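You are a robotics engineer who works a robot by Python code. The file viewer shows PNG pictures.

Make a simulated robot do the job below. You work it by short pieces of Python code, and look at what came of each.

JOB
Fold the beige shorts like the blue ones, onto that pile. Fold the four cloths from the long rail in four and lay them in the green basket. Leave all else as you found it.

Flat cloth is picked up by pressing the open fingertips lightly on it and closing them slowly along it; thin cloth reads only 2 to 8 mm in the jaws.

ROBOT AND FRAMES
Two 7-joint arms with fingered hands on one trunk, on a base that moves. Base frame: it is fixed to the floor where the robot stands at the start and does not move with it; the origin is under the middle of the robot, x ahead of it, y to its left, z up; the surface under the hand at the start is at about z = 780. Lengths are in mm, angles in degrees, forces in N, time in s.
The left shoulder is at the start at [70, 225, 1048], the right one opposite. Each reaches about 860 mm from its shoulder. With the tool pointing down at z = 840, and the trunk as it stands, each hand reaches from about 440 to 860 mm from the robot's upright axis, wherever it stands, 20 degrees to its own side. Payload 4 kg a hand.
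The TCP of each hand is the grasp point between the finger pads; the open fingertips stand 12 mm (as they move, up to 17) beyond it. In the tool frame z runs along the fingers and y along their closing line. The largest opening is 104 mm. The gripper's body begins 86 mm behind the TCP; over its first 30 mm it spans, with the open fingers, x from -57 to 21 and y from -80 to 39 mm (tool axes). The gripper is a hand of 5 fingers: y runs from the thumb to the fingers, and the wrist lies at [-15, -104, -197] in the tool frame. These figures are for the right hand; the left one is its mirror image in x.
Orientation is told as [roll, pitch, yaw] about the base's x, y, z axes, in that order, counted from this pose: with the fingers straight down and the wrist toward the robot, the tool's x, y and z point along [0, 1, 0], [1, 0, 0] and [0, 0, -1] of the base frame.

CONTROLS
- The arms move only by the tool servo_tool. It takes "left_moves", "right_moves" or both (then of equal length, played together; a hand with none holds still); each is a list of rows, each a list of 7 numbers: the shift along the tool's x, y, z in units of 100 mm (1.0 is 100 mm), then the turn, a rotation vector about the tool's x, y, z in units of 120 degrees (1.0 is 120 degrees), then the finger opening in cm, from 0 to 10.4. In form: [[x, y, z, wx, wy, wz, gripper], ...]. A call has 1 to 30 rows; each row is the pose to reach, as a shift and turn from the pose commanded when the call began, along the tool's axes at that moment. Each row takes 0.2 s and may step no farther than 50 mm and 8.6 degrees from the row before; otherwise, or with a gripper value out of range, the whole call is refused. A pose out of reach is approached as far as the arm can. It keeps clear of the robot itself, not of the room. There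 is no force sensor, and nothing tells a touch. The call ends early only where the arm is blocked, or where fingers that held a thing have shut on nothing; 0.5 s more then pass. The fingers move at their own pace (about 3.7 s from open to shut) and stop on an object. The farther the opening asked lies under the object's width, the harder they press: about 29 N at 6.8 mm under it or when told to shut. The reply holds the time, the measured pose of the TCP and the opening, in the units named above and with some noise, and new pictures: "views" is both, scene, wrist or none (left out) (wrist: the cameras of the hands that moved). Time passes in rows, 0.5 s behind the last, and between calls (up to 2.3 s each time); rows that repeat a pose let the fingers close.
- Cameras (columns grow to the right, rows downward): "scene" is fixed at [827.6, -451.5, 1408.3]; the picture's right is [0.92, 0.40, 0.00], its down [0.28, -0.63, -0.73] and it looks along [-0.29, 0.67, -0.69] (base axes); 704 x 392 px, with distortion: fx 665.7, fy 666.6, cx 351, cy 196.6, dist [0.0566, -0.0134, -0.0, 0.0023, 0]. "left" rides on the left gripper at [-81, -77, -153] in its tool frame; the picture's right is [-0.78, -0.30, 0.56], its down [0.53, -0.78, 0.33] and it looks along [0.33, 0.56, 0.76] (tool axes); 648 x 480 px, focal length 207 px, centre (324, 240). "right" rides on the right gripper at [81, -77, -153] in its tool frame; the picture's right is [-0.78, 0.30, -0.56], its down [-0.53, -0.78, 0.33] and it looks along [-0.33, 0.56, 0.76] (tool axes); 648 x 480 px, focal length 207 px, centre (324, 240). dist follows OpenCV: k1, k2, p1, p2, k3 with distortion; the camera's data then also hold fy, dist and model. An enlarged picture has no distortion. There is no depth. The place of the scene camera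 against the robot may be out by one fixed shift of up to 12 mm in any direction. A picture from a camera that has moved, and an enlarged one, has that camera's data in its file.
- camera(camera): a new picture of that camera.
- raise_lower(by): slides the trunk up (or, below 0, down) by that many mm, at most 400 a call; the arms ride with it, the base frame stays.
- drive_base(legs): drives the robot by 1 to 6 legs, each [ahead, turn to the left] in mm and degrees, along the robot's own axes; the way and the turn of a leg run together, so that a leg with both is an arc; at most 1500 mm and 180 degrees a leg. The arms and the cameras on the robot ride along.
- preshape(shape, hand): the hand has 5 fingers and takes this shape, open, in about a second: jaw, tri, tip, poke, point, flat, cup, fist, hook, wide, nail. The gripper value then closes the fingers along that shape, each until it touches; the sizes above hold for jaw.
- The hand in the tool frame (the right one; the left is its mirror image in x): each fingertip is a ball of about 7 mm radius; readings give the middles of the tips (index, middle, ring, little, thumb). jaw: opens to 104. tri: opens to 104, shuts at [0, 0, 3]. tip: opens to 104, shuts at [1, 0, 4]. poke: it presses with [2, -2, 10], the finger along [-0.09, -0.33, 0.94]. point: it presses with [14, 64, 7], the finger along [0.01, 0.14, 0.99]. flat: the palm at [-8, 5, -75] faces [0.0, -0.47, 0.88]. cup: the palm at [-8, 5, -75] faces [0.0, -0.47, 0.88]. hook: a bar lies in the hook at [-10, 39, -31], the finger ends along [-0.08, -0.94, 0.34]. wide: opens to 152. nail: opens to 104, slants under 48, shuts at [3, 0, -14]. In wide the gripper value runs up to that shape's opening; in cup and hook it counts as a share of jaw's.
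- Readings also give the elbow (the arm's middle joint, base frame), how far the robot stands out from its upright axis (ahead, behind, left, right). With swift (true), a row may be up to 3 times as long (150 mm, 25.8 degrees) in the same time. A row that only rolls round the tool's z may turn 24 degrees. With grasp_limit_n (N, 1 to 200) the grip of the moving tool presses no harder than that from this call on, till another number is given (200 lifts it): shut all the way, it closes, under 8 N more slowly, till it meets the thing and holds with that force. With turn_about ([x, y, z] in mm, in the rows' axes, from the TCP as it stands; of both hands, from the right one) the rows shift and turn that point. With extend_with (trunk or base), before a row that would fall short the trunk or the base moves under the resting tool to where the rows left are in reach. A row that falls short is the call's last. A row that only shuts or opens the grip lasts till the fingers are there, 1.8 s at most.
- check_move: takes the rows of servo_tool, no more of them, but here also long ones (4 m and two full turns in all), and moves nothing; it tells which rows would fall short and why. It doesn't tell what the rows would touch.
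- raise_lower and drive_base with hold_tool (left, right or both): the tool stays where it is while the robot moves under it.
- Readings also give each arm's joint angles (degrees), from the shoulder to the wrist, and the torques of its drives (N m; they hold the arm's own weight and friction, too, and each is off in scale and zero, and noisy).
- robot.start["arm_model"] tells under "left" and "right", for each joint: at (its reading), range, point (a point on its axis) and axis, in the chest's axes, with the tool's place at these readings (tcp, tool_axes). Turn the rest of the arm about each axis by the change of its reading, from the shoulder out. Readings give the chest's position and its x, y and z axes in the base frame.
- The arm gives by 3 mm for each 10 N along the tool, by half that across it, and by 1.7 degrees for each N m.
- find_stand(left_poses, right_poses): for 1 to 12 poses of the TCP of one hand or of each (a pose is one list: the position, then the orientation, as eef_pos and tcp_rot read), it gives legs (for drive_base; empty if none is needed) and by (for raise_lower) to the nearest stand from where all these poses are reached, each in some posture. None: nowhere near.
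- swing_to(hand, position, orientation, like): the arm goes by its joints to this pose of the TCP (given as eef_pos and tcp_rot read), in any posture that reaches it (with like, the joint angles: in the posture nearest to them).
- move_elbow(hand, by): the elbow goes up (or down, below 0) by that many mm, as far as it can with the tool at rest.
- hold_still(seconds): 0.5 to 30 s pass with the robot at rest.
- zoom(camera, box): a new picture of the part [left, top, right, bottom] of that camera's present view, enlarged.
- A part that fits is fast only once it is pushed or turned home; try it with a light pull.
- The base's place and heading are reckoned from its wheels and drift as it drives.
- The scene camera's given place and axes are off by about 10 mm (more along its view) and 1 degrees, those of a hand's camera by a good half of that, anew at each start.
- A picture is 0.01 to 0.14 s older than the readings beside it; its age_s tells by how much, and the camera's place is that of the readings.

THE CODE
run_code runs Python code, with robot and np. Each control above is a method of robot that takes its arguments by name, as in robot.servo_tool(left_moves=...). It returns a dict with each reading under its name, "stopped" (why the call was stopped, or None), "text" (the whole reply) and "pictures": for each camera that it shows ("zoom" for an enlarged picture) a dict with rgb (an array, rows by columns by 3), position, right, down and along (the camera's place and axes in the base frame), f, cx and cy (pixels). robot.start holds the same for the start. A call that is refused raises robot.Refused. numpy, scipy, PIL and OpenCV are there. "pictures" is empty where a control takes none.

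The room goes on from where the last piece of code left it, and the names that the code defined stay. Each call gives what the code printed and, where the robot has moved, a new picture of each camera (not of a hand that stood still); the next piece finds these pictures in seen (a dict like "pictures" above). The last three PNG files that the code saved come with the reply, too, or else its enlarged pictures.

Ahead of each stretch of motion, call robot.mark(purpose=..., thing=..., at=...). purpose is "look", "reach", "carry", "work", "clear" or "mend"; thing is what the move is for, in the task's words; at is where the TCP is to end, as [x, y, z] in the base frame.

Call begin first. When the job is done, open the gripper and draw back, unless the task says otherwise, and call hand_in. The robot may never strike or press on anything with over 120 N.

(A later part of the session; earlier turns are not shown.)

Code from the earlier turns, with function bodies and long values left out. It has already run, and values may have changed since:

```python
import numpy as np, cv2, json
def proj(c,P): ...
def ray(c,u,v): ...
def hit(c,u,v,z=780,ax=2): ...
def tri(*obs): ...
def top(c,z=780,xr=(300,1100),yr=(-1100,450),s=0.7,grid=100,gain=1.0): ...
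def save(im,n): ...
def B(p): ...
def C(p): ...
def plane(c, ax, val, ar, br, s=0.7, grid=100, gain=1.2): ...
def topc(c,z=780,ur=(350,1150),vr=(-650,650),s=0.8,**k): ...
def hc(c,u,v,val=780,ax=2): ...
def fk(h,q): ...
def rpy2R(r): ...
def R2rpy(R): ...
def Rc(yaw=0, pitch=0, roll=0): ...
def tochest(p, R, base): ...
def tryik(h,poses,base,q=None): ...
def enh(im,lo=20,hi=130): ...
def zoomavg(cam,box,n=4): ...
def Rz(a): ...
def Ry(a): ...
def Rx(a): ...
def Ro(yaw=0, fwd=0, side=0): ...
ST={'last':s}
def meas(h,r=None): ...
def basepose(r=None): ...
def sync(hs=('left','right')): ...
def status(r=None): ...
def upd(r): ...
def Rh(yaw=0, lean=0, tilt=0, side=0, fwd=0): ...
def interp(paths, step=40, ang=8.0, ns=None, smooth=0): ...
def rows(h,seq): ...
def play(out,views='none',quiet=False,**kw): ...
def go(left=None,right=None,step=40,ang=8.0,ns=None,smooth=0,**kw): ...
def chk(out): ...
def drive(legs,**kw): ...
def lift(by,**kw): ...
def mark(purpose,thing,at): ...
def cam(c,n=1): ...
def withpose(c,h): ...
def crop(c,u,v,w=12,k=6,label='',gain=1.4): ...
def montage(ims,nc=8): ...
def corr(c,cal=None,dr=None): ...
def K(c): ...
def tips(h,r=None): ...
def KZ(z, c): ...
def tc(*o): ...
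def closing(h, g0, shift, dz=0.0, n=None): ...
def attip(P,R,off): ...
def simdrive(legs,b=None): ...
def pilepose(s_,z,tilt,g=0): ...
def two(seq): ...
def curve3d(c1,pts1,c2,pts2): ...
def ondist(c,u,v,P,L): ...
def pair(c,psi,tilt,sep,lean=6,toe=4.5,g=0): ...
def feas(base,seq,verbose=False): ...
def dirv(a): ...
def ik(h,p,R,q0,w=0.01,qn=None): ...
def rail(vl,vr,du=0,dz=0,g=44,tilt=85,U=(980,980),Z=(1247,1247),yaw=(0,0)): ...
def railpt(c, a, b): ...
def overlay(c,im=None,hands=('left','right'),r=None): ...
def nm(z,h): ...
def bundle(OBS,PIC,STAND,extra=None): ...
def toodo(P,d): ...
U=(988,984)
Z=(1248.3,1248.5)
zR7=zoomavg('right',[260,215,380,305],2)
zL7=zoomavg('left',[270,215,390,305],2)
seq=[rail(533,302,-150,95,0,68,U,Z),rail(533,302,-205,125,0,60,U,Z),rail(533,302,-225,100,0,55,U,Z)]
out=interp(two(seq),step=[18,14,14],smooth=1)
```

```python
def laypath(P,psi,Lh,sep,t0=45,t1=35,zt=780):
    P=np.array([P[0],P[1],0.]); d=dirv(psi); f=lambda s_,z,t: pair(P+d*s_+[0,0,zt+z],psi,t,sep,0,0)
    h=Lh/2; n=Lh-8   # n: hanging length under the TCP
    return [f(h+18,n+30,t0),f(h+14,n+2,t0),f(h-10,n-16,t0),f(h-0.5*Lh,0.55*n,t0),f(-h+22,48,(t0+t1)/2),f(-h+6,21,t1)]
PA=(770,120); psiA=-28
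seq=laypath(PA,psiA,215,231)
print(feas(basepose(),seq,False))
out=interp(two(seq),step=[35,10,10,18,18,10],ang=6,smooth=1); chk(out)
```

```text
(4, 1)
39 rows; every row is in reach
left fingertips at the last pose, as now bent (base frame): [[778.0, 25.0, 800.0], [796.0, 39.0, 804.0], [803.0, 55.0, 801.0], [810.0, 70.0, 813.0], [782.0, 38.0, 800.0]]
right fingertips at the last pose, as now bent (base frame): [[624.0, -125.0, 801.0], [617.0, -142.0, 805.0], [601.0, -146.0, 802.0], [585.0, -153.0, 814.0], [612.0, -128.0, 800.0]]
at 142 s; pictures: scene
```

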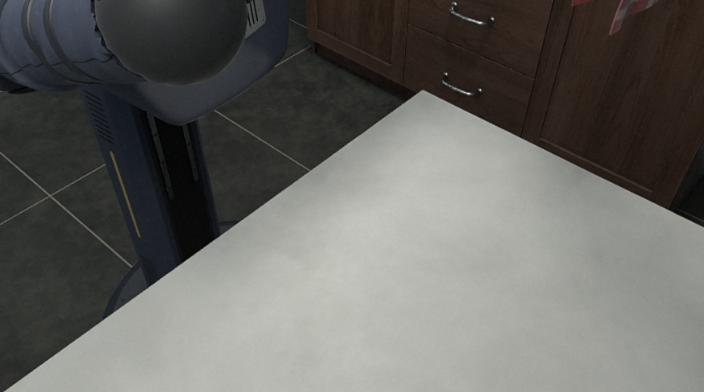

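```python
PA=(752,125); seq=laypath(PA,psiA,215,231)
out=interp(two(seq),step=[35,10,10,18,18,10],ang=6,smooth=1); chk(out)
mark('carry','red checked cloth',seq[-1][1][0])
r=play(interp(two(seq[:1]),step=32,ang=6))
```

```text
38 rows; right hand would fall short: row 25, 26, 27, 28, 29, 30 (row 25: joint 4, 6 at its end (1 is at the shoulder); short by 24.0 mm and 1.0 degrees; the last pose is in reach with the trunk moved by 50.0 mm; with extend_with the robot looks for a place from which the rows are in reach)
left fingertips at the last pose, as now bent (base frame): [[762.0, 35.0, 801.0], [780.0, 49.0, 804.0], [787.0, 65.0, 801.0], [794.0, 81.0, 813.0], [766.0, 48.0, 800.0]]
right fingertips at the last pose, as now bent (base frame): [[609.0, -115.0, 801.0], [602.0, -132.0, 805.0], [585.0, -136.0, 802.0], [569.0, -143.0, 814.0], [597.0, -118.0, 800.0]]
left [ 917.2  165.5 1015.6] dev [ 0.1 -2.5 -1.4] ang 0.2 grip 0.0 q [89, 4, -83, 70, 20, -36, 67] elb [ 568.  539. 1049.]
right [ 809.6  -36.9 1016.7] dev [ 1.  -1.  -0.3] ang 0.1 grip 1.1 q [73, 62, -64, 123, 7, -94, 77] elb [ 463. -211. 1010.]
base [ 189.1  279.7    4.5 1051.7] t 145.9 stopped None
at 146 s; pictures: scene, right, left
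```

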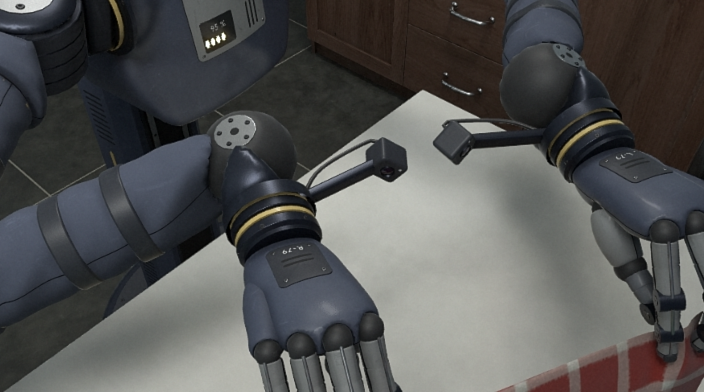

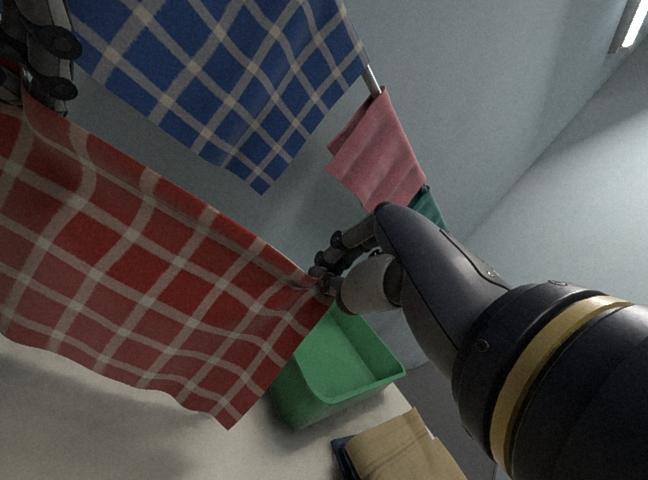

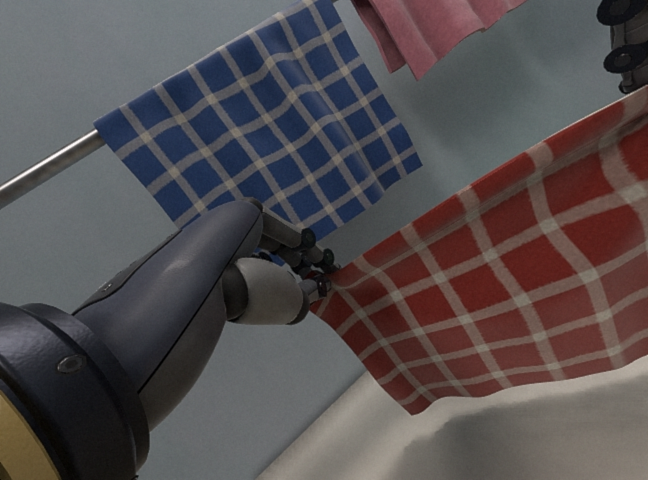

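```python
R18=withpose(cam('right',2),'right'); L18=withpose(cam('left',2),'left')
print('hem L',tc((K(L18),413,415),(K(R18),0,333)))
for z in (790,800,810,820): print(z,hc(K(L18),413,415,z),hc(K(R18),228,430,z))
PA=(768,118); seq=laypath(PA,psiA,215,231,45,32)
out=interp(two(seq),step=[12,10,10,18,18,10],ang=6,smooth=1); chk(out)
```

```text
hem L ([849.0, 149.0, 919.0], [30.4, 30.4])
790 [972.  183.2 790. ] [804.8 -73.1 790. ]
800 [963.8 182.7 800. ] [801.1 -66.3 800. ]
810 [955.6 182.3 810. ] [797.3 -59.6 810. ]
820 [947.4 181.8 820. ] [793.5 -52.8 820. ]
25 rows; every row is in reach
left fingertips at the last pose, as now bent (base frame): [[775.0, 23.0, 800.0], [794.0, 37.0, 802.0], [800.0, 54.0, 801.0], [808.0, 69.0, 813.0], [779.0, 37.0, 800.0]]
right fingertips at the last pose, as now bent (base frame): [[623.0, -121.0, 800.0], [615.0, -143.0, 804.0], [597.0, -147.0, 801.0], [583.0, -155.0, 814.0], [611.0, -130.0, 801.0]]
at 149 s; pictures: scene
```

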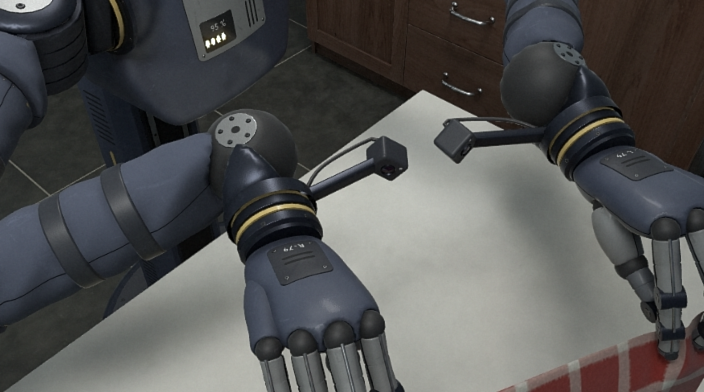

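```python
mark('carry','red checked cloth',seq[-1][1][0])
r=play(out)
for h in ('left','right'): print(h,tips(h).round(1).tolist())
```

```text
STOPPED stopped in row 23 (right hand): the arm was blocked; the commanded pose is now the measured one
clock: 153.9
left_eef_pos: [786.8, 23.5, 828.0]
left_tcp_rot: [0.1, -38.2, -45.4]
left_grip_width: 0.0
left_shape: jaw
left_fingertips: [[-11.8, 5.6, 3.8], [10.9, 8.9, 4.2], [26.7, 2.4, 1.3], [42.8, 3.9, -12.6], [0.8, -0.9, 2.1]]
left_joint angles: [64.2, 28.3, -86.7, 113.0, -5.2, -53.0, 77.7]
left_joint torques: [10.64, 1.86, 10.61, 1.42, -1.15, -0.29, -0.28]
left_elbow: [674.0, 488.0, 923.0]
right_eef_pos: [625.5, -139.6, 829.3]
right_tcp_rot: [-0.4, -38.7, -46.1]
right_grip_width: 1.1
right_shape: jaw
right_fingertips: [[8.4, 0.2, 1.5], [-12.0, 11.6, 3.8], [-27.4, 3.1, 1.8], [-42.9, 5.2, -11.4], [-5.3, 0.2, -1.0]]
right_joint angles: [26.6, 46.3, -61.5, 143.5, -34.6, -115.9, 78.0]
right_joint torques: [11.43, 4.01, 6.59, 4.76, -1.27, -0.21, -0.32]
right_elbow: [343.0, -273.0, 842.0]
left joints allow a turn about the tool's z of: [190.0, -100.0]
right joints allow a turn about the tool's z of: [70.0, 0.0]
trunk travel left (down, up): [-548.0, 392.0]
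robot x, y, heading: [263.7, 210.5, -13.0]
stands out: [580.0, 270.0, 430.0, 530.0]
chest position: [259.1, 209.7, 1052.8]
chest axes: [[0.9753, -0.2211, 0.0027], [0.2211, 0.9753, -0.001], [-0.0024, 0.0016, 1.0]]
stopped in row 23 (right hand): the arm was blocked; the commanded pose is now the measured one
left [743.8 257.7 828. ] dev [11.2 -9.9 27. ] ang 6.2 grip 0.0 q [64, 28, -87, 113, -5, -53, 78] elb [497. 667. 923.]
right [638.6  53.8 829.3] dev [14.5 -9.8 28.3] ang 6.8 grip 1.1 q [27, 46, -62, 144, -35, -116, 78] elb [ 409. -158.  842.]
base [ 188.7  279.7    4.4 1052.8] t 153.9 stopped stopped in row 23 (right hand): the arm was blocked; the commanded pose is now the measured one
left [[744.2, 244.1, 828.5], [757.3, 262.8, 830.2], [758.7, 280.0, 828.5], [759.6, 297.7, 840.4], [744.7, 258.1, 825.8]]
right [[643.6, 60.7, 828.2], [642.8, 37.8, 833.7], [628.5, 28.1, 830.0], [615.2, 17.8, 841.7], [635.6, 49.4, 830.2]]
at 154 s; pictures: scene, right, left
```

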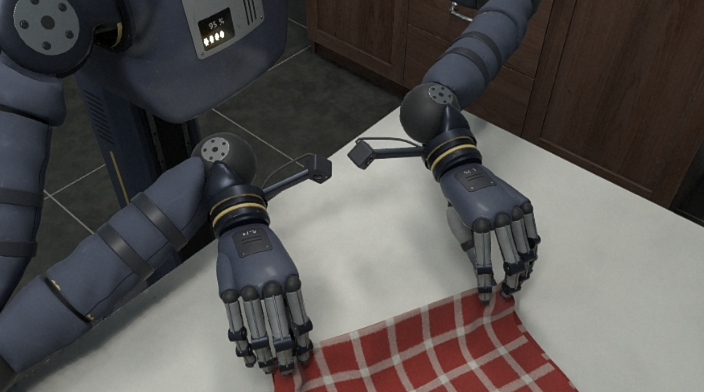

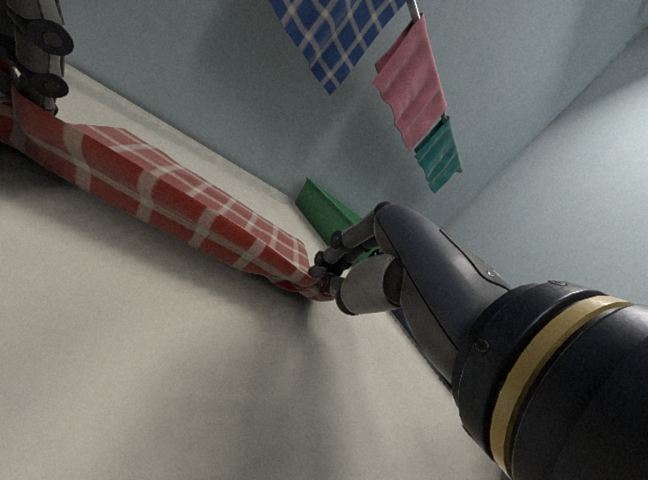

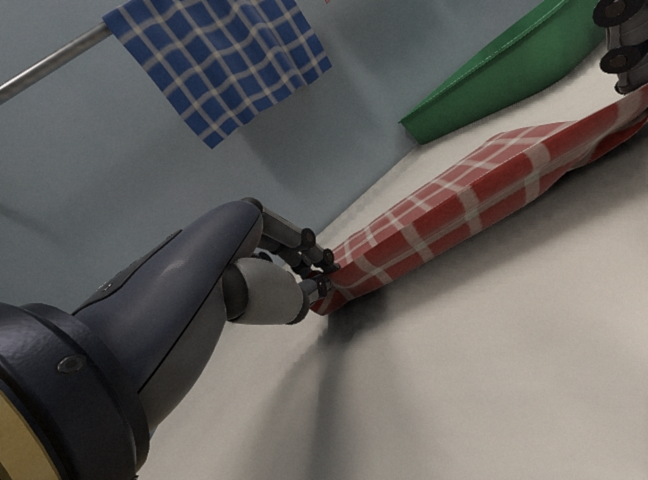

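```python
mark('mend','red checked cloth',[638,54,829])
r=lift(90,hold_tool='both'); sync()
print(r['right_joint torques'])
out=interp(two(seq[-1:]),step=10,ang=3); chk(out)
```

```text
left [746.2 258.6 825.9] dev [ 2.5  0.9 -2.1] ang 0.2 grip 0.0 q [54, 27, -88, 104, -20, -46, 84] elb [472. 657. 963.]
right [640.6  54.2 827.1] dev [ 2.   0.4 -2.2] ang 0.1 grip 1.1 q [17, 46, -66, 131, -42, -106, 90] elb [ 374. -160.  914.]
base [ 188.7  279.7    4.4 1142.5] t 156.1 stopped None
[5.78, 6.42, 5.28, 5.41, -1.2, -0.67, -0.37]
4 rows; every row is in reach
left fingertips at the last pose, as now bent (base frame): [[775.0, 24.0, 801.0], [794.0, 38.0, 803.0], [800.0, 54.0, 802.0], [808.0, 69.0, 814.0], [779.0, 37.0, 801.0]]
right fingertips at the last pose, as now bent (base frame): [[622.0, -122.0, 801.0], [614.0, -144.0, 805.0], [597.0, -147.0, 802.0], [582.0, -155.0, 815.0], [611.0, -130.0, 802.0]]
at 156 s; pictures: scene
```

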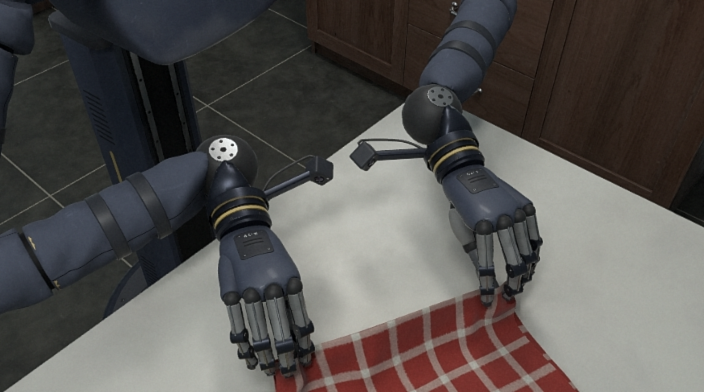

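```python
def at(P,psi,s_,z,t,sep,g,lean=0,toe=0,zt=780): return pair(np.array([P[0],P[1],0.])+dirv(psi)*s_+[0,0,zt+z],psi,t,sep,lean,toe,g)
mark('carry','red checked cloth',at(PA,psiA,-101,20,30,231,0)[1][0])
r=play(interp(two([at(PA,psiA,-101,20,30,231,0)]),step=10,ang=3),quiet=True)
mark('clear','red checked cloth',at(PA,psiA,-80,150,10,231,60)[1][0])
rel=[at(PA,psiA,-90,27,28,231,34),at(PA,psiA,-118,32,22,231,40),at(PA,psiA,-112,80,15,231,50),at(PA,psiA,-70,160,10,231,70)]
out=interp(two(rel),step=[10,12,20,30],ang=5,ns=[7,1,1,1]); chk(out)
r=play(out)
R19=withpose(cam('right',2),'right'); L19=withpose(cam('left',2),'left')
a=topc(K(R19),784,(540,1000),(-120,360),1.3,grid=50,gain=1.5); b=topc(K(L19),784,(540,1000),(-120,360),1.3,grid=50,gain=1.5)
save(np.hstack([a,b]),'b')
```

```text
17 rows; every row is in reach
left fingertips at the last pose, as now bent (base frame): [[797.0, 2.0, 938.0], [816.0, 16.0, 938.0], [822.0, 32.0, 940.0], [834.0, 44.0, 953.0], [801.0, 15.0, 940.0]]
right fingertips at the last pose, as now bent (base frame): [[644.0, -143.0, 939.0], [637.0, -166.0, 939.0], [619.0, -169.0, 940.0], [608.0, -181.0, 953.0], [633.0, -152.0, 941.0]]
left [760.8 253.8 940.8] dev [0.4 1.  0.8] ang 0.1 grip 68.3 q [85, 20, -88, 99, 48, -61, 57] elb [ 546.  625. 1114.]
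right [651.8  48.  940.3] dev [-0.2 -0.9  0.3] ang 0.3 grip 70.1 q [18, -2, -4, 141, -30, -115, 13] elb [395.  80. 835.]
base [ 188.7  279.7    4.4 1142.2] t 161.3 stopped None
at 161 s; pictures: scene, right, left, b.png
```

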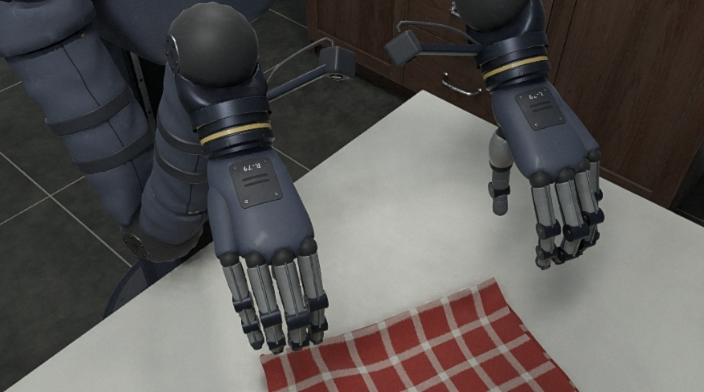

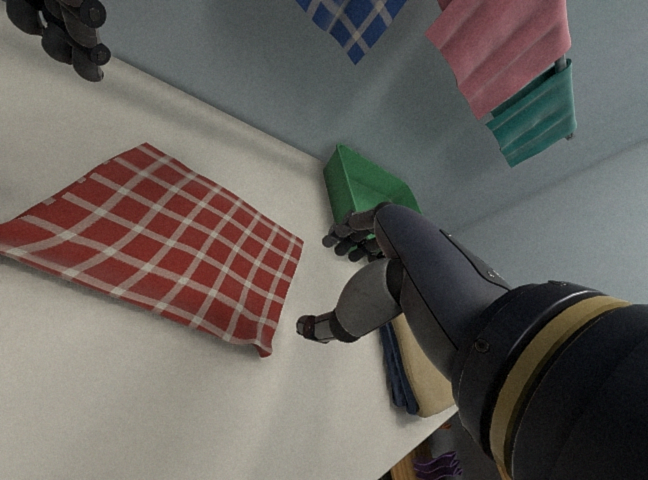

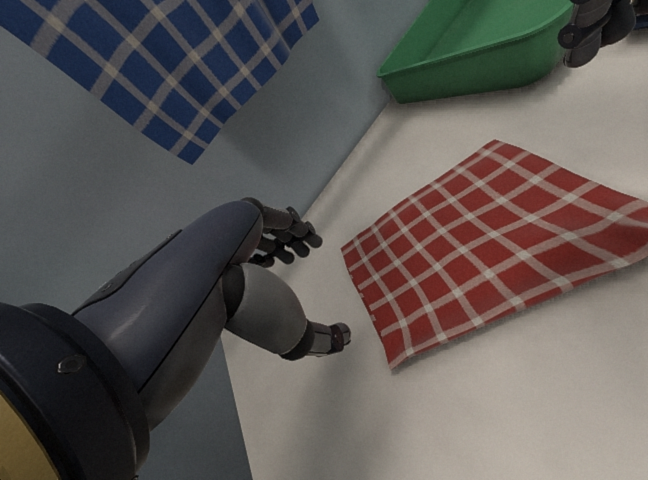

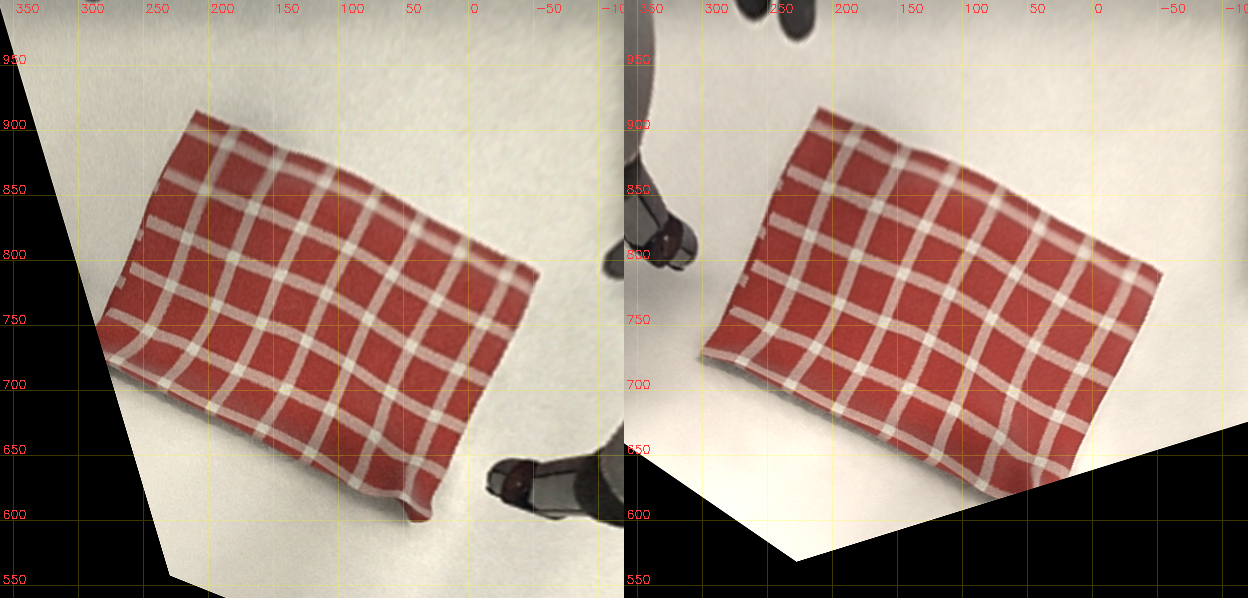

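```python
print(ST['last']['text'])
za=zoomavg('scene',[80,180,260,290],2); save(enh(za['rgb'],0,140),'a')
```

```text
clock: 161.3
left_eef_pos: [801.9, 14.7, 940.8]
left_tcp_rot: [-0.1, -10.0, -45.4]
left_grip_width: 68.3
left_shape: jaw
left_fingertips: [[-6.0, 42.4, 4.0], [11.2, 42.1, 3.6], [27.6, 43.0, 0.0], [42.6, 44.4, -13.6], [1.0, -43.6, 2.6]]
left_joint angles: [84.8, 19.9, -88.1, 99.4, 47.5, -60.6, 56.7]
left_joint torques: [11.68, 1.01, 11.93, -0.07, -0.77, 0.37, -0.08]
left_elbow: [708.0, 433.0, 1114.1]
right_eef_pos: [636.3, -149.1, 940.3]
right_tcp_rot: [-0.2, -9.8, -45.3]
right_grip_width: 70.1
right_shape: jaw
right_fingertips: [[6.4, 41.3, 4.2], [-11.1, 42.7, 3.8], [-27.8, 42.5, 0.7], [-43.4, 44.2, -13.2], [0.6, -42.5, 2.3]]
right_joint angles: [18.2, -1.8, -4.3, 140.7, -29.6, -115.3, 13.4]
right_joint torques: [7.94, -0.37, 0.49, 4.28, -0.36, 0.9, -0.11]
right_elbow: [401.0, -42.0, 835.0]
left joints allow a turn about the tool's z of: [140.0, -140.0]
right joints allow a turn about the tool's z of: [10.0, -270.0]
trunk travel left (down, up): [-638.0, 302.0]
robot x, y, heading: [263.7, 210.5, -13.0]
stands out: [640.0, 270.0, 380.0, 330.0]
chest position: [261.7, 208.2, 1142.2]
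chest axes: [[0.9752, -0.2211, -0.0003], [0.2211, 0.9752, -0.0001], [0.0003, 0.0, 1.0]]
at 161 s; pictures: a.png
```

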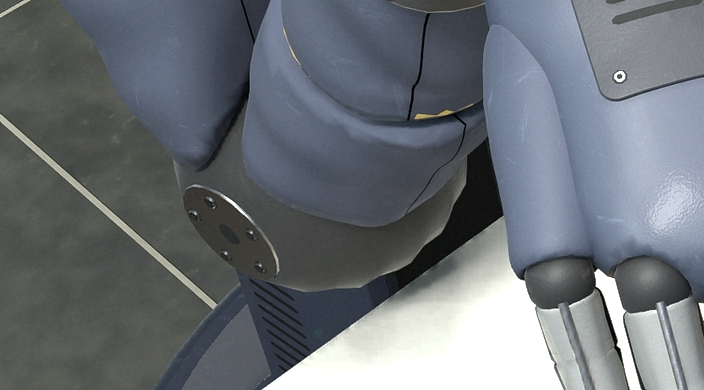

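```python
mark('reach','red checked cloth',[834,87,900])
w=pair([790,380,975],48,8,190,6,6,98)
out=interp(two([pair([760,250,985],5,10,210,3,3,85),w]),step=35,ang=7,smooth=2); chk(out)
r=play(out)
```

```text
13 rows; every row is in reach
left fingertips at the last pose, as now bent (base frame): [[861.0, 221.0, 978.0], [854.0, 236.0, 976.0], [847.0, 252.0, 979.0], [840.0, 266.0, 991.0], [781.0, 192.0, 967.0]]
right fingertips at the last pose, as now bent (base frame): [[946.0, 74.0, 977.0], [956.0, 61.0, 976.0], [967.0, 48.0, 977.0], [976.0, 34.0, 990.0], [882.0, 19.0, 966.0]]
left [719.7 444.1 975.7] dev [0.3 0.5 0.7] ang 0.2 grip 95.4 q [91, 31, -89, 114, 49, -108, 114] elb [ 519.  681. 1148.]
right [860.7 316.2 974.9] dev [ 0.1 -0.3 -0.1] ang 0.2 grip 97.1 q [63, 8, -32, 68, 56, -79, -15] elb [ 578.   45. 1010.]
base [ 188.7  279.7    4.4 1142.6] t 164.6 stopped None
at 165 s; pictures: scene, right, left
```

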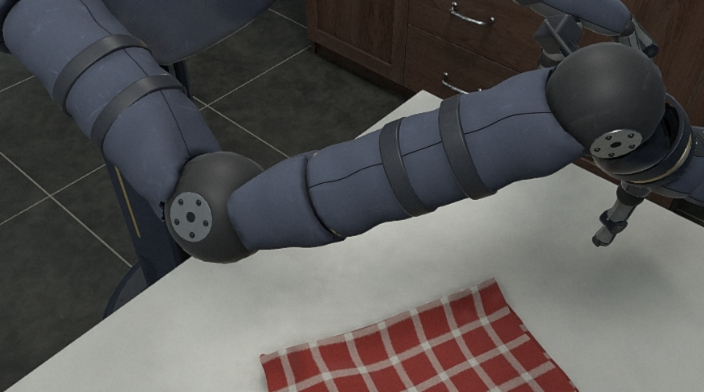

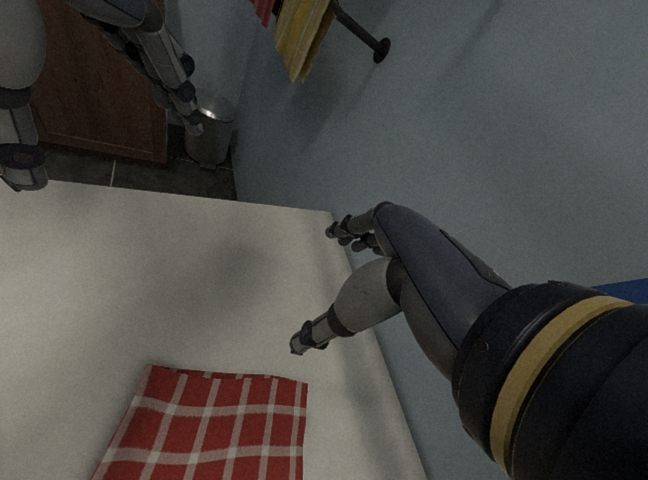

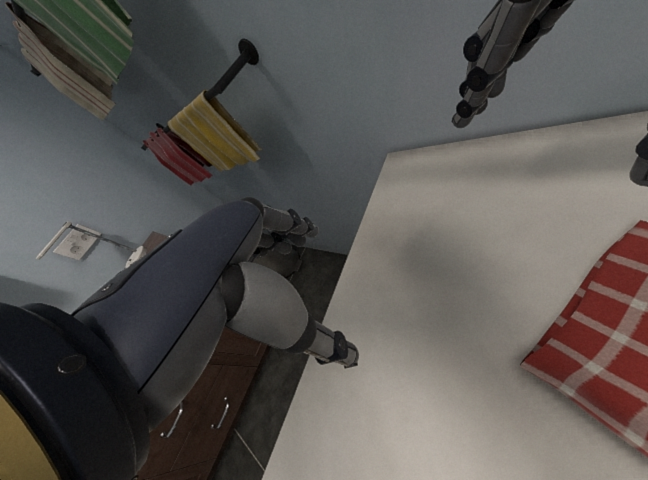

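```python
legs=[[0,86],[-425,0],[0,-70]]; simdrive(legs)
mark('reach','red checked cloth',[834,87,900])
r=drive(legs)
R20=withpose(cam('right',3),'right'); L20=withpose(cam('left',3),'left'); S20=withpose(cam('scene',2),None)
a=topc(K(R20),784,(540,1000),(-120,360),1.3,grid=50,gain=1.5); b=topc(K(L20),784,(540,1000),(-120,360),1.3,grid=50,gain=1.5)
save(np.hstack([a,b]),'b')
```

```text
189 280 90.4
192 -145 90.4
192 -145 20.4
left [668.3 176.  975.2] dev [0. 0. 0.] ang 0.0 grip 95.4 q [91, 31, -89, 114, 49, -108, 114] elb [ 409.  346. 1147.]
right [839.1  92.2 974.4] dev [0. 0. 0.] ang 0.0 grip 97.1 q [63, 8, -32, 68, 56, -79, -15] elb [ 645. -249. 1009.]
base [ 207.7 -135.7   20.9 1142.6] t 174.1 stopped None
at 174 s; pictures: scene, right, left, b.png
```

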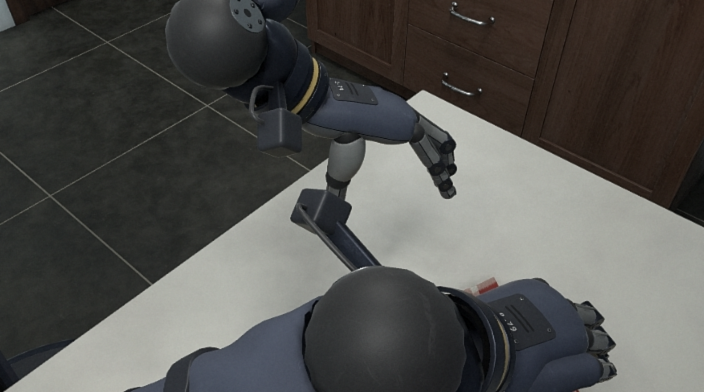

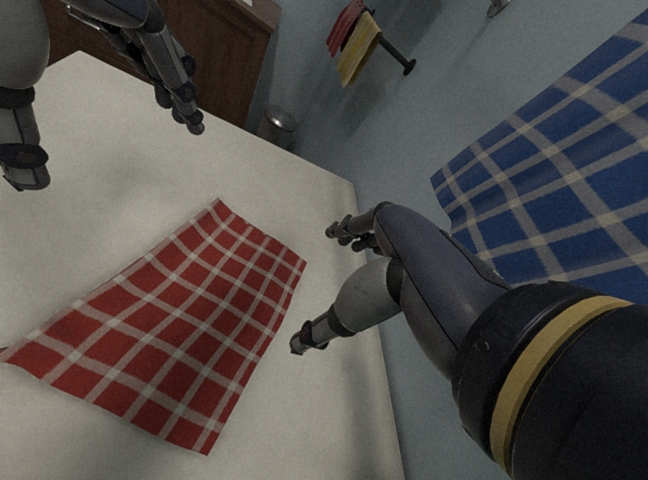

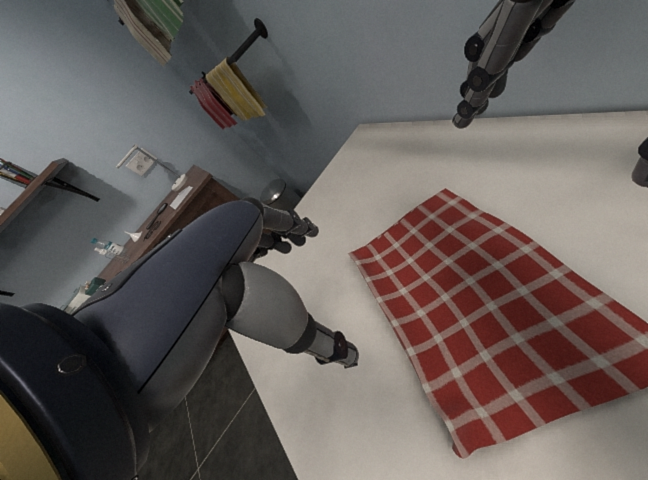

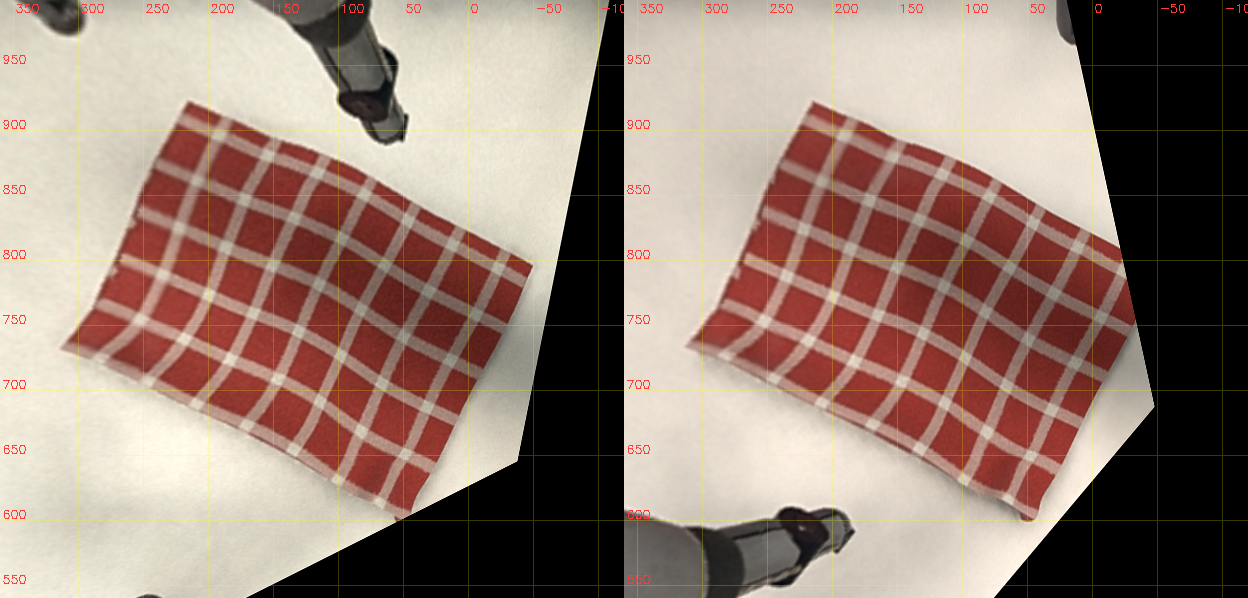

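```python
Pc=(763,128); psi2=64.5
seq=[at(Pc,psi2,0,60,1,168,72,6,7),at(Pc,psi2,0,24,1,168,72,6,7),at(Pc,psi2,0,10.5,1,168,72,6,7)]
out=interp(two(seq),step=[30,14,5],ang=5); chk(out)
r=play(out,grasp_limit_n=20)
for h in ('left','right'): print(h,tips(h).round(1).tolist())
```

```text
11 rows; every row is in reach
left fingertips at the last pose, as now bent (base frame): [[751.0, -18.0, 788.0], [741.0, -5.0, 787.0], [729.0, 8.0, 788.0], [718.0, 20.0, 805.0], [661.0, -86.0, 788.0]]
right fingertips at the last pose, as now bent (base frame): [[854.0, -116.0, 788.0], [869.0, -124.0, 786.0], [883.0, -134.0, 789.0], [896.0, -145.0, 805.0], [794.0, -209.0, 788.0]]
left [687.1 163.9 794.1] dev [-0.  -0.3  3.6] ang 0.3 grip 71.2 q [76, 27, -101, 101, 37, -88, 120] elb [ 415.  328. 1066.]
right [838.8  92.7 794.1] dev [-0.   0.8  3.6] ang 0.4 grip 72.0 q [54, 5, -36, 52, 54, -66, -28] elb [ 614. -235.  962.]
base [ 207.8 -135.7   21.  1142.6] t 176.7 stopped None
left [[715.2, 196.3, 790.4], [701.2, 204.8, 790.1], [688.4, 215.1, 792.6], [673.1, 222.9, 802.7], [663.7, 126.6, 790.5]]
right [[845.8, 135.9, 791.8], [862.1, 129.2, 790.7], [878.5, 125.8, 792.8], [893.3, 121.2, 802.7], [824.6, 49.2, 790.0]]
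at 177 s; pictures: scene, right, left
```

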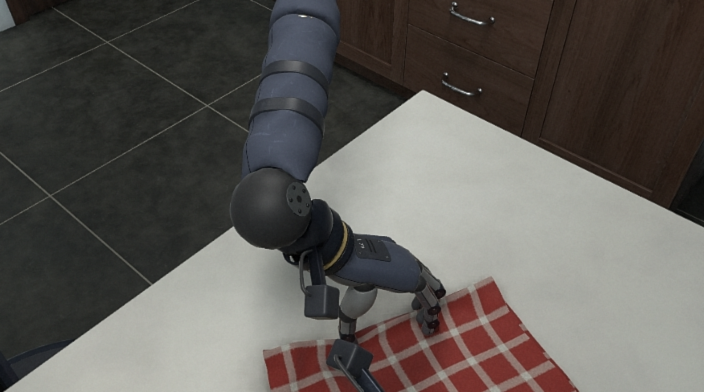

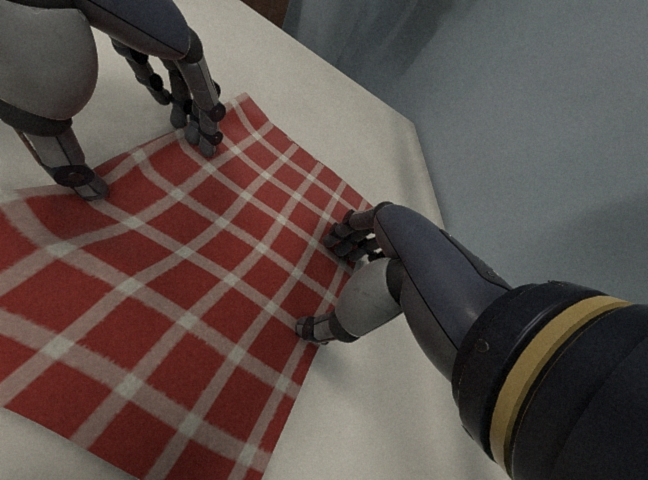

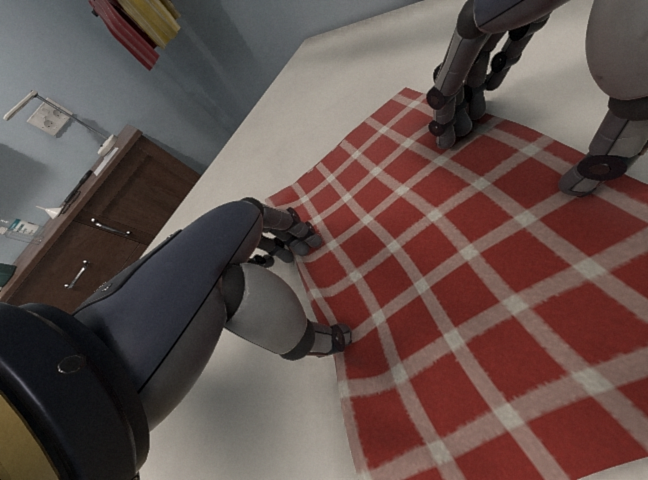

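```python
r=go(left=closing('left',72,0,0),right=closing('right',72,0,0),ns=[18,1,1])
for h in ('left','right'): print(h,tips(h).round(1).tolist())
```

```text
left [687.4 164.1 794.6] dev [ 0.2 -0.1  4.1] ang 0.3 grip 7.2 q [76, 27, -100, 101, 37, -88, 120] elb [ 415.  329. 1067.]
right [837.7  94.2 794.5] dev [-1.2  2.4  4. ] ang 0.6 grip 10.3 q [54, 4, -36, 52, 54, -66, -28] elb [ 614. -235.  962.]
base [ 207.8 -135.7   21.  1142.5] t 183.8 stopped None
left [[699.3, 170.1, 791.5], [683.6, 178.0, 790.5], [668.5, 187.3, 790.6], [656.1, 193.6, 802.1], [687.4, 158.6, 794.4]]
right [[834.8, 107.7, 791.8], [850.2, 102.4, 790.3], [866.0, 93.3, 791.7], [881.8, 88.9, 802.2], [834.3, 90.9, 795.0]]
at 184 s; pictures: scene, right, left
```

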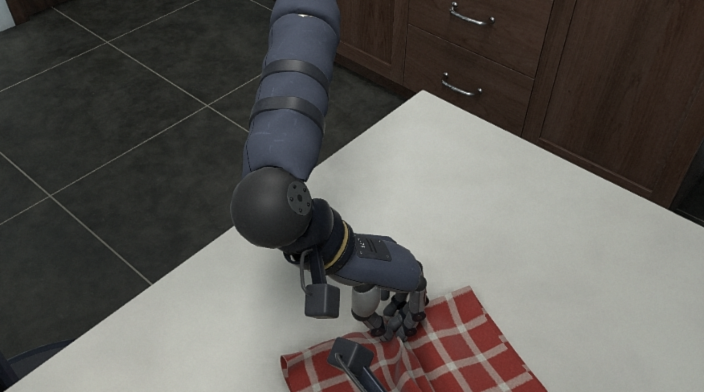

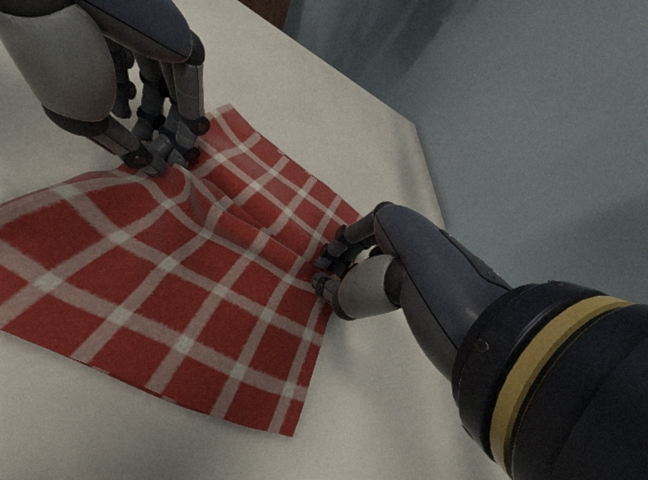

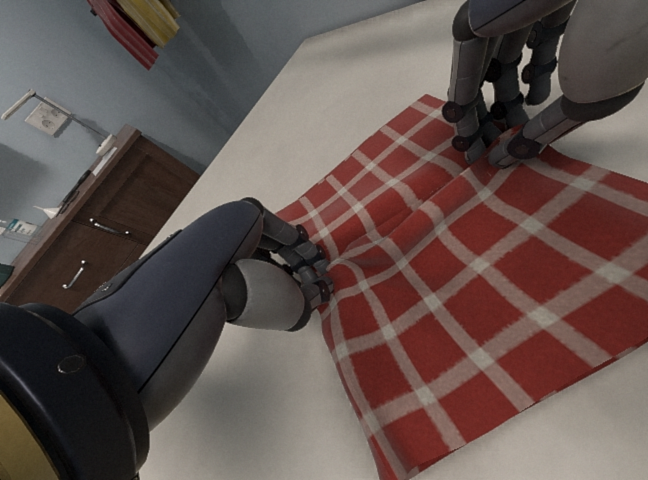

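```python
za=zoomavg('right',[110,110,350,310],2); zb=zoomavg('left',[300,100,560,320],2); zc=zoomavg('scene',[340,290,480,392],2)
save(enh(za['rgb'],0,120),'a'); save(enh(zb['rgb'],0,150),'b'); save(enh(zc['rgb'],0,190),'c')
```

```text
at 184 s; pictures: a.png, b.png, c.png
```

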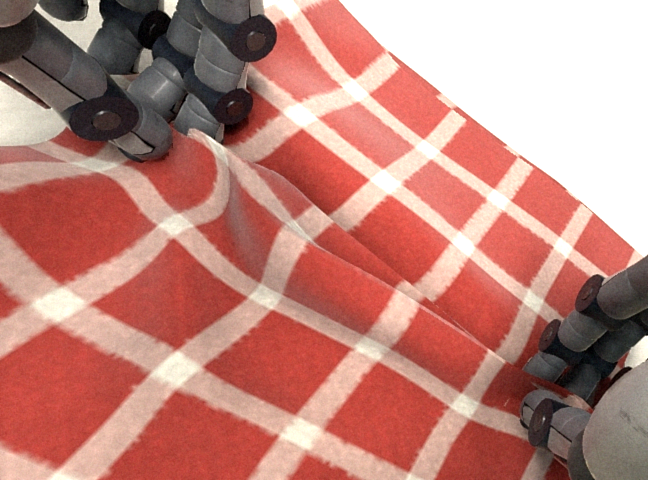

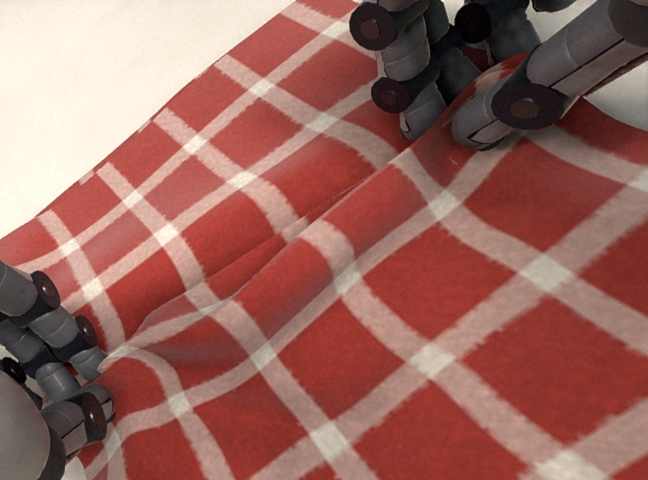

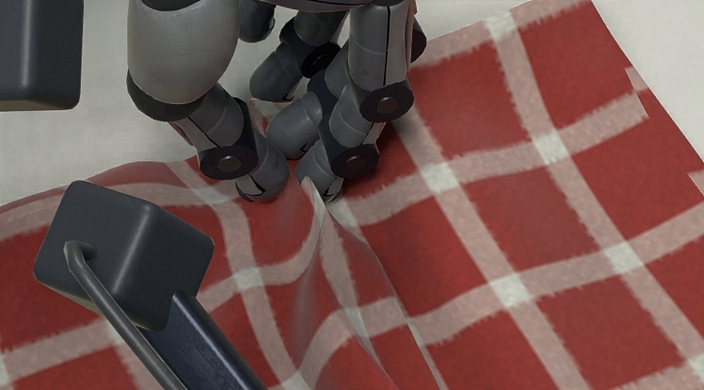

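```python
mark('work','red checked cloth',at(Pc,psi2,0,60,1,168,0,6,7)[1][0])
r=play(interp(two([at(Pc,psi2,0,58,1,168,0,6,7)]),step=8))
for h in ('left','right'): print(h,tips(h).round(1).tolist())
za=zoomavg('right',[70,90,370,350],2); zb=zoomavg('left',[280,80,600,350],2)
save(enh(za['rgb'],0,120),'a'); save(enh(zb['rgb'],0,150),'b')
```

```text
left [686.3 164.3 838.1] dev [-0.9  0.2  0.1] ang 0.2 grip 5.2 q [81, 28, -98, 104, 42, -92, 119] elb [ 415.  335. 1090.]
right [838.5  92.4 838. ] dev [-0.3  0.5  0. ] ang 0.3 grip 5.0 q [56, 6, -36, 57, 54, -71, -23] elb [ 623. -239.  973.]
base [ 207.7 -135.7   21.  1141.5] t 185.5 stopped None
left [[698.9, 169.4, 834.2], [682.4, 178.2, 834.0], [665.7, 182.6, 837.1], [652.8, 193.7, 846.1], [687.8, 160.3, 837.0]]
right [[835.7, 105.9, 835.2], [851.2, 99.8, 833.2], [866.4, 87.5, 835.7], [882.0, 85.2, 846.0], [835.5, 88.5, 837.0]]
at 186 s; pictures: scene, right, left, a.png, b.png
```

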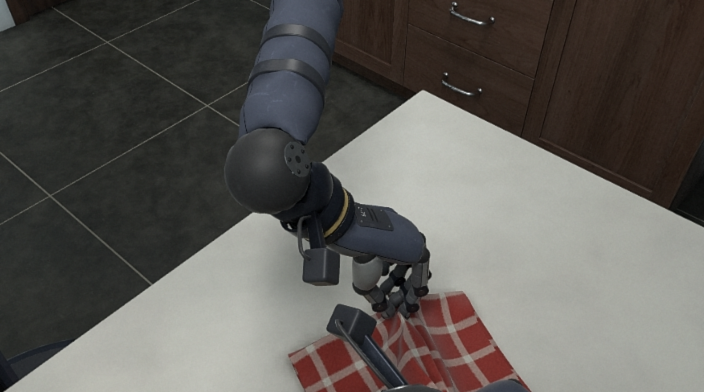

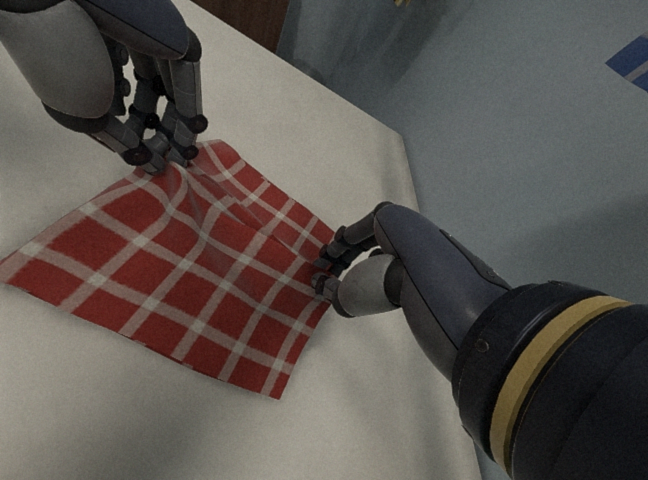

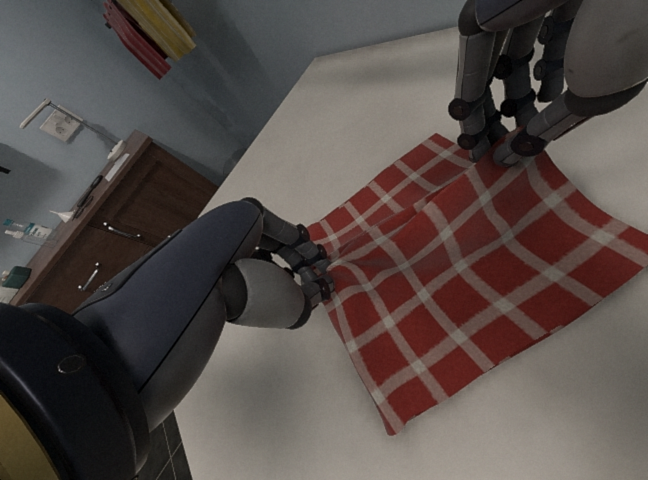

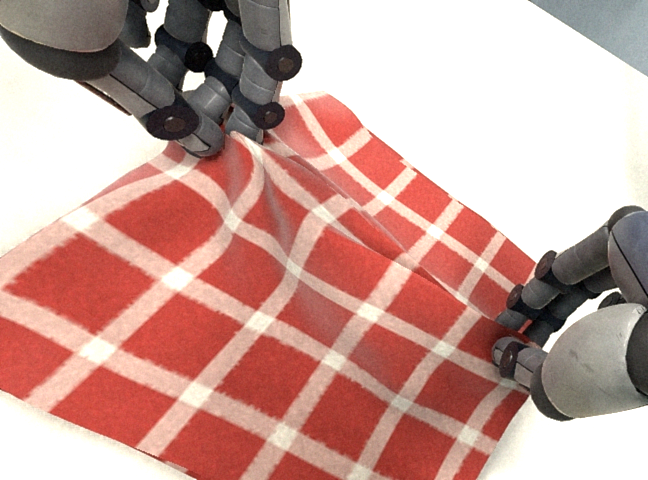

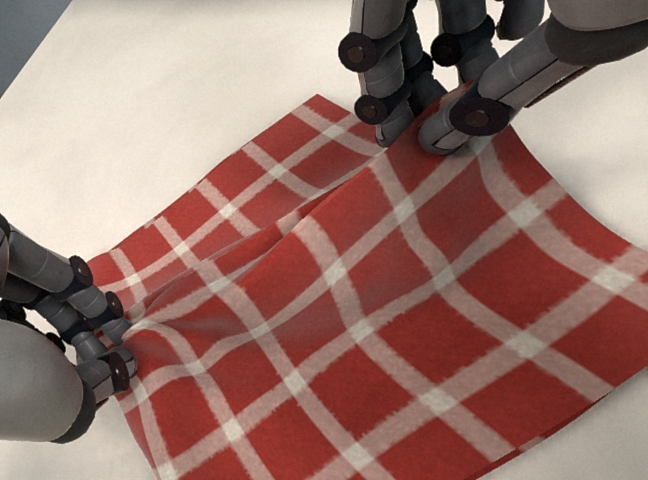

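```python
mark('carry','red checked cloth',[900,-400,805])
out=interp(two([at(Pc,psi2,0,135,3,168,0,6,7),at((765,125),43,0,228,14,168,0,6,7)]),step=[16,22],ang=5,smooth=1); chk(out)
r=play(out,quiet=True)
r=drive([[0,-40]])
R21=withpose(cam('right',2),'right'); L21=withpose(cam('left',2),'left')
a=topc(K(R21),862,(700,1120),(-560,-80),1.3,grid=50,gain=1.5); b=topc(K(L21),862,(700,1120),(-560,-80),1.3,grid=50,gain=1.5)
save(np.hstack([a,b]),'b')
```

```text
10 rows; every row is in reach
left fingertips at the last pose, as now bent (base frame): [[744.0, -37.0, 1007.0], [737.0, -21.0, 1007.0], [726.0, -7.0, 1009.0], [722.0, 9.0, 1018.0], [729.0, -38.0, 1007.0]]
right fingertips at the last pose, as now bent (base frame): [[810.0, -173.0, 1007.0], [818.0, -187.0, 1006.0], [822.0, -206.0, 1007.0], [830.0, -220.0, 1018.0], [799.0, -186.0, 1006.0]]
left [ 796.9 -215.9 1008.3] dev [0. 0. 0.] ang 0.0 grip 5.1 q [98, 37, -93, 114, 45, -87, 94] elb [ 664.  135. 1177.]
right [ 804.2 -383.3 1007.8] dev [0. 0. 0.] ang 0.0 grip 4.3 q [57, 14, -33, 92, 40, -80, 14] elb [ 436. -532.  982.]
base [ 205.8 -137.3  -18.9 1142.7] t 190.5 stopped None
at 191 s; pictures: scene, right, left, b.png
```

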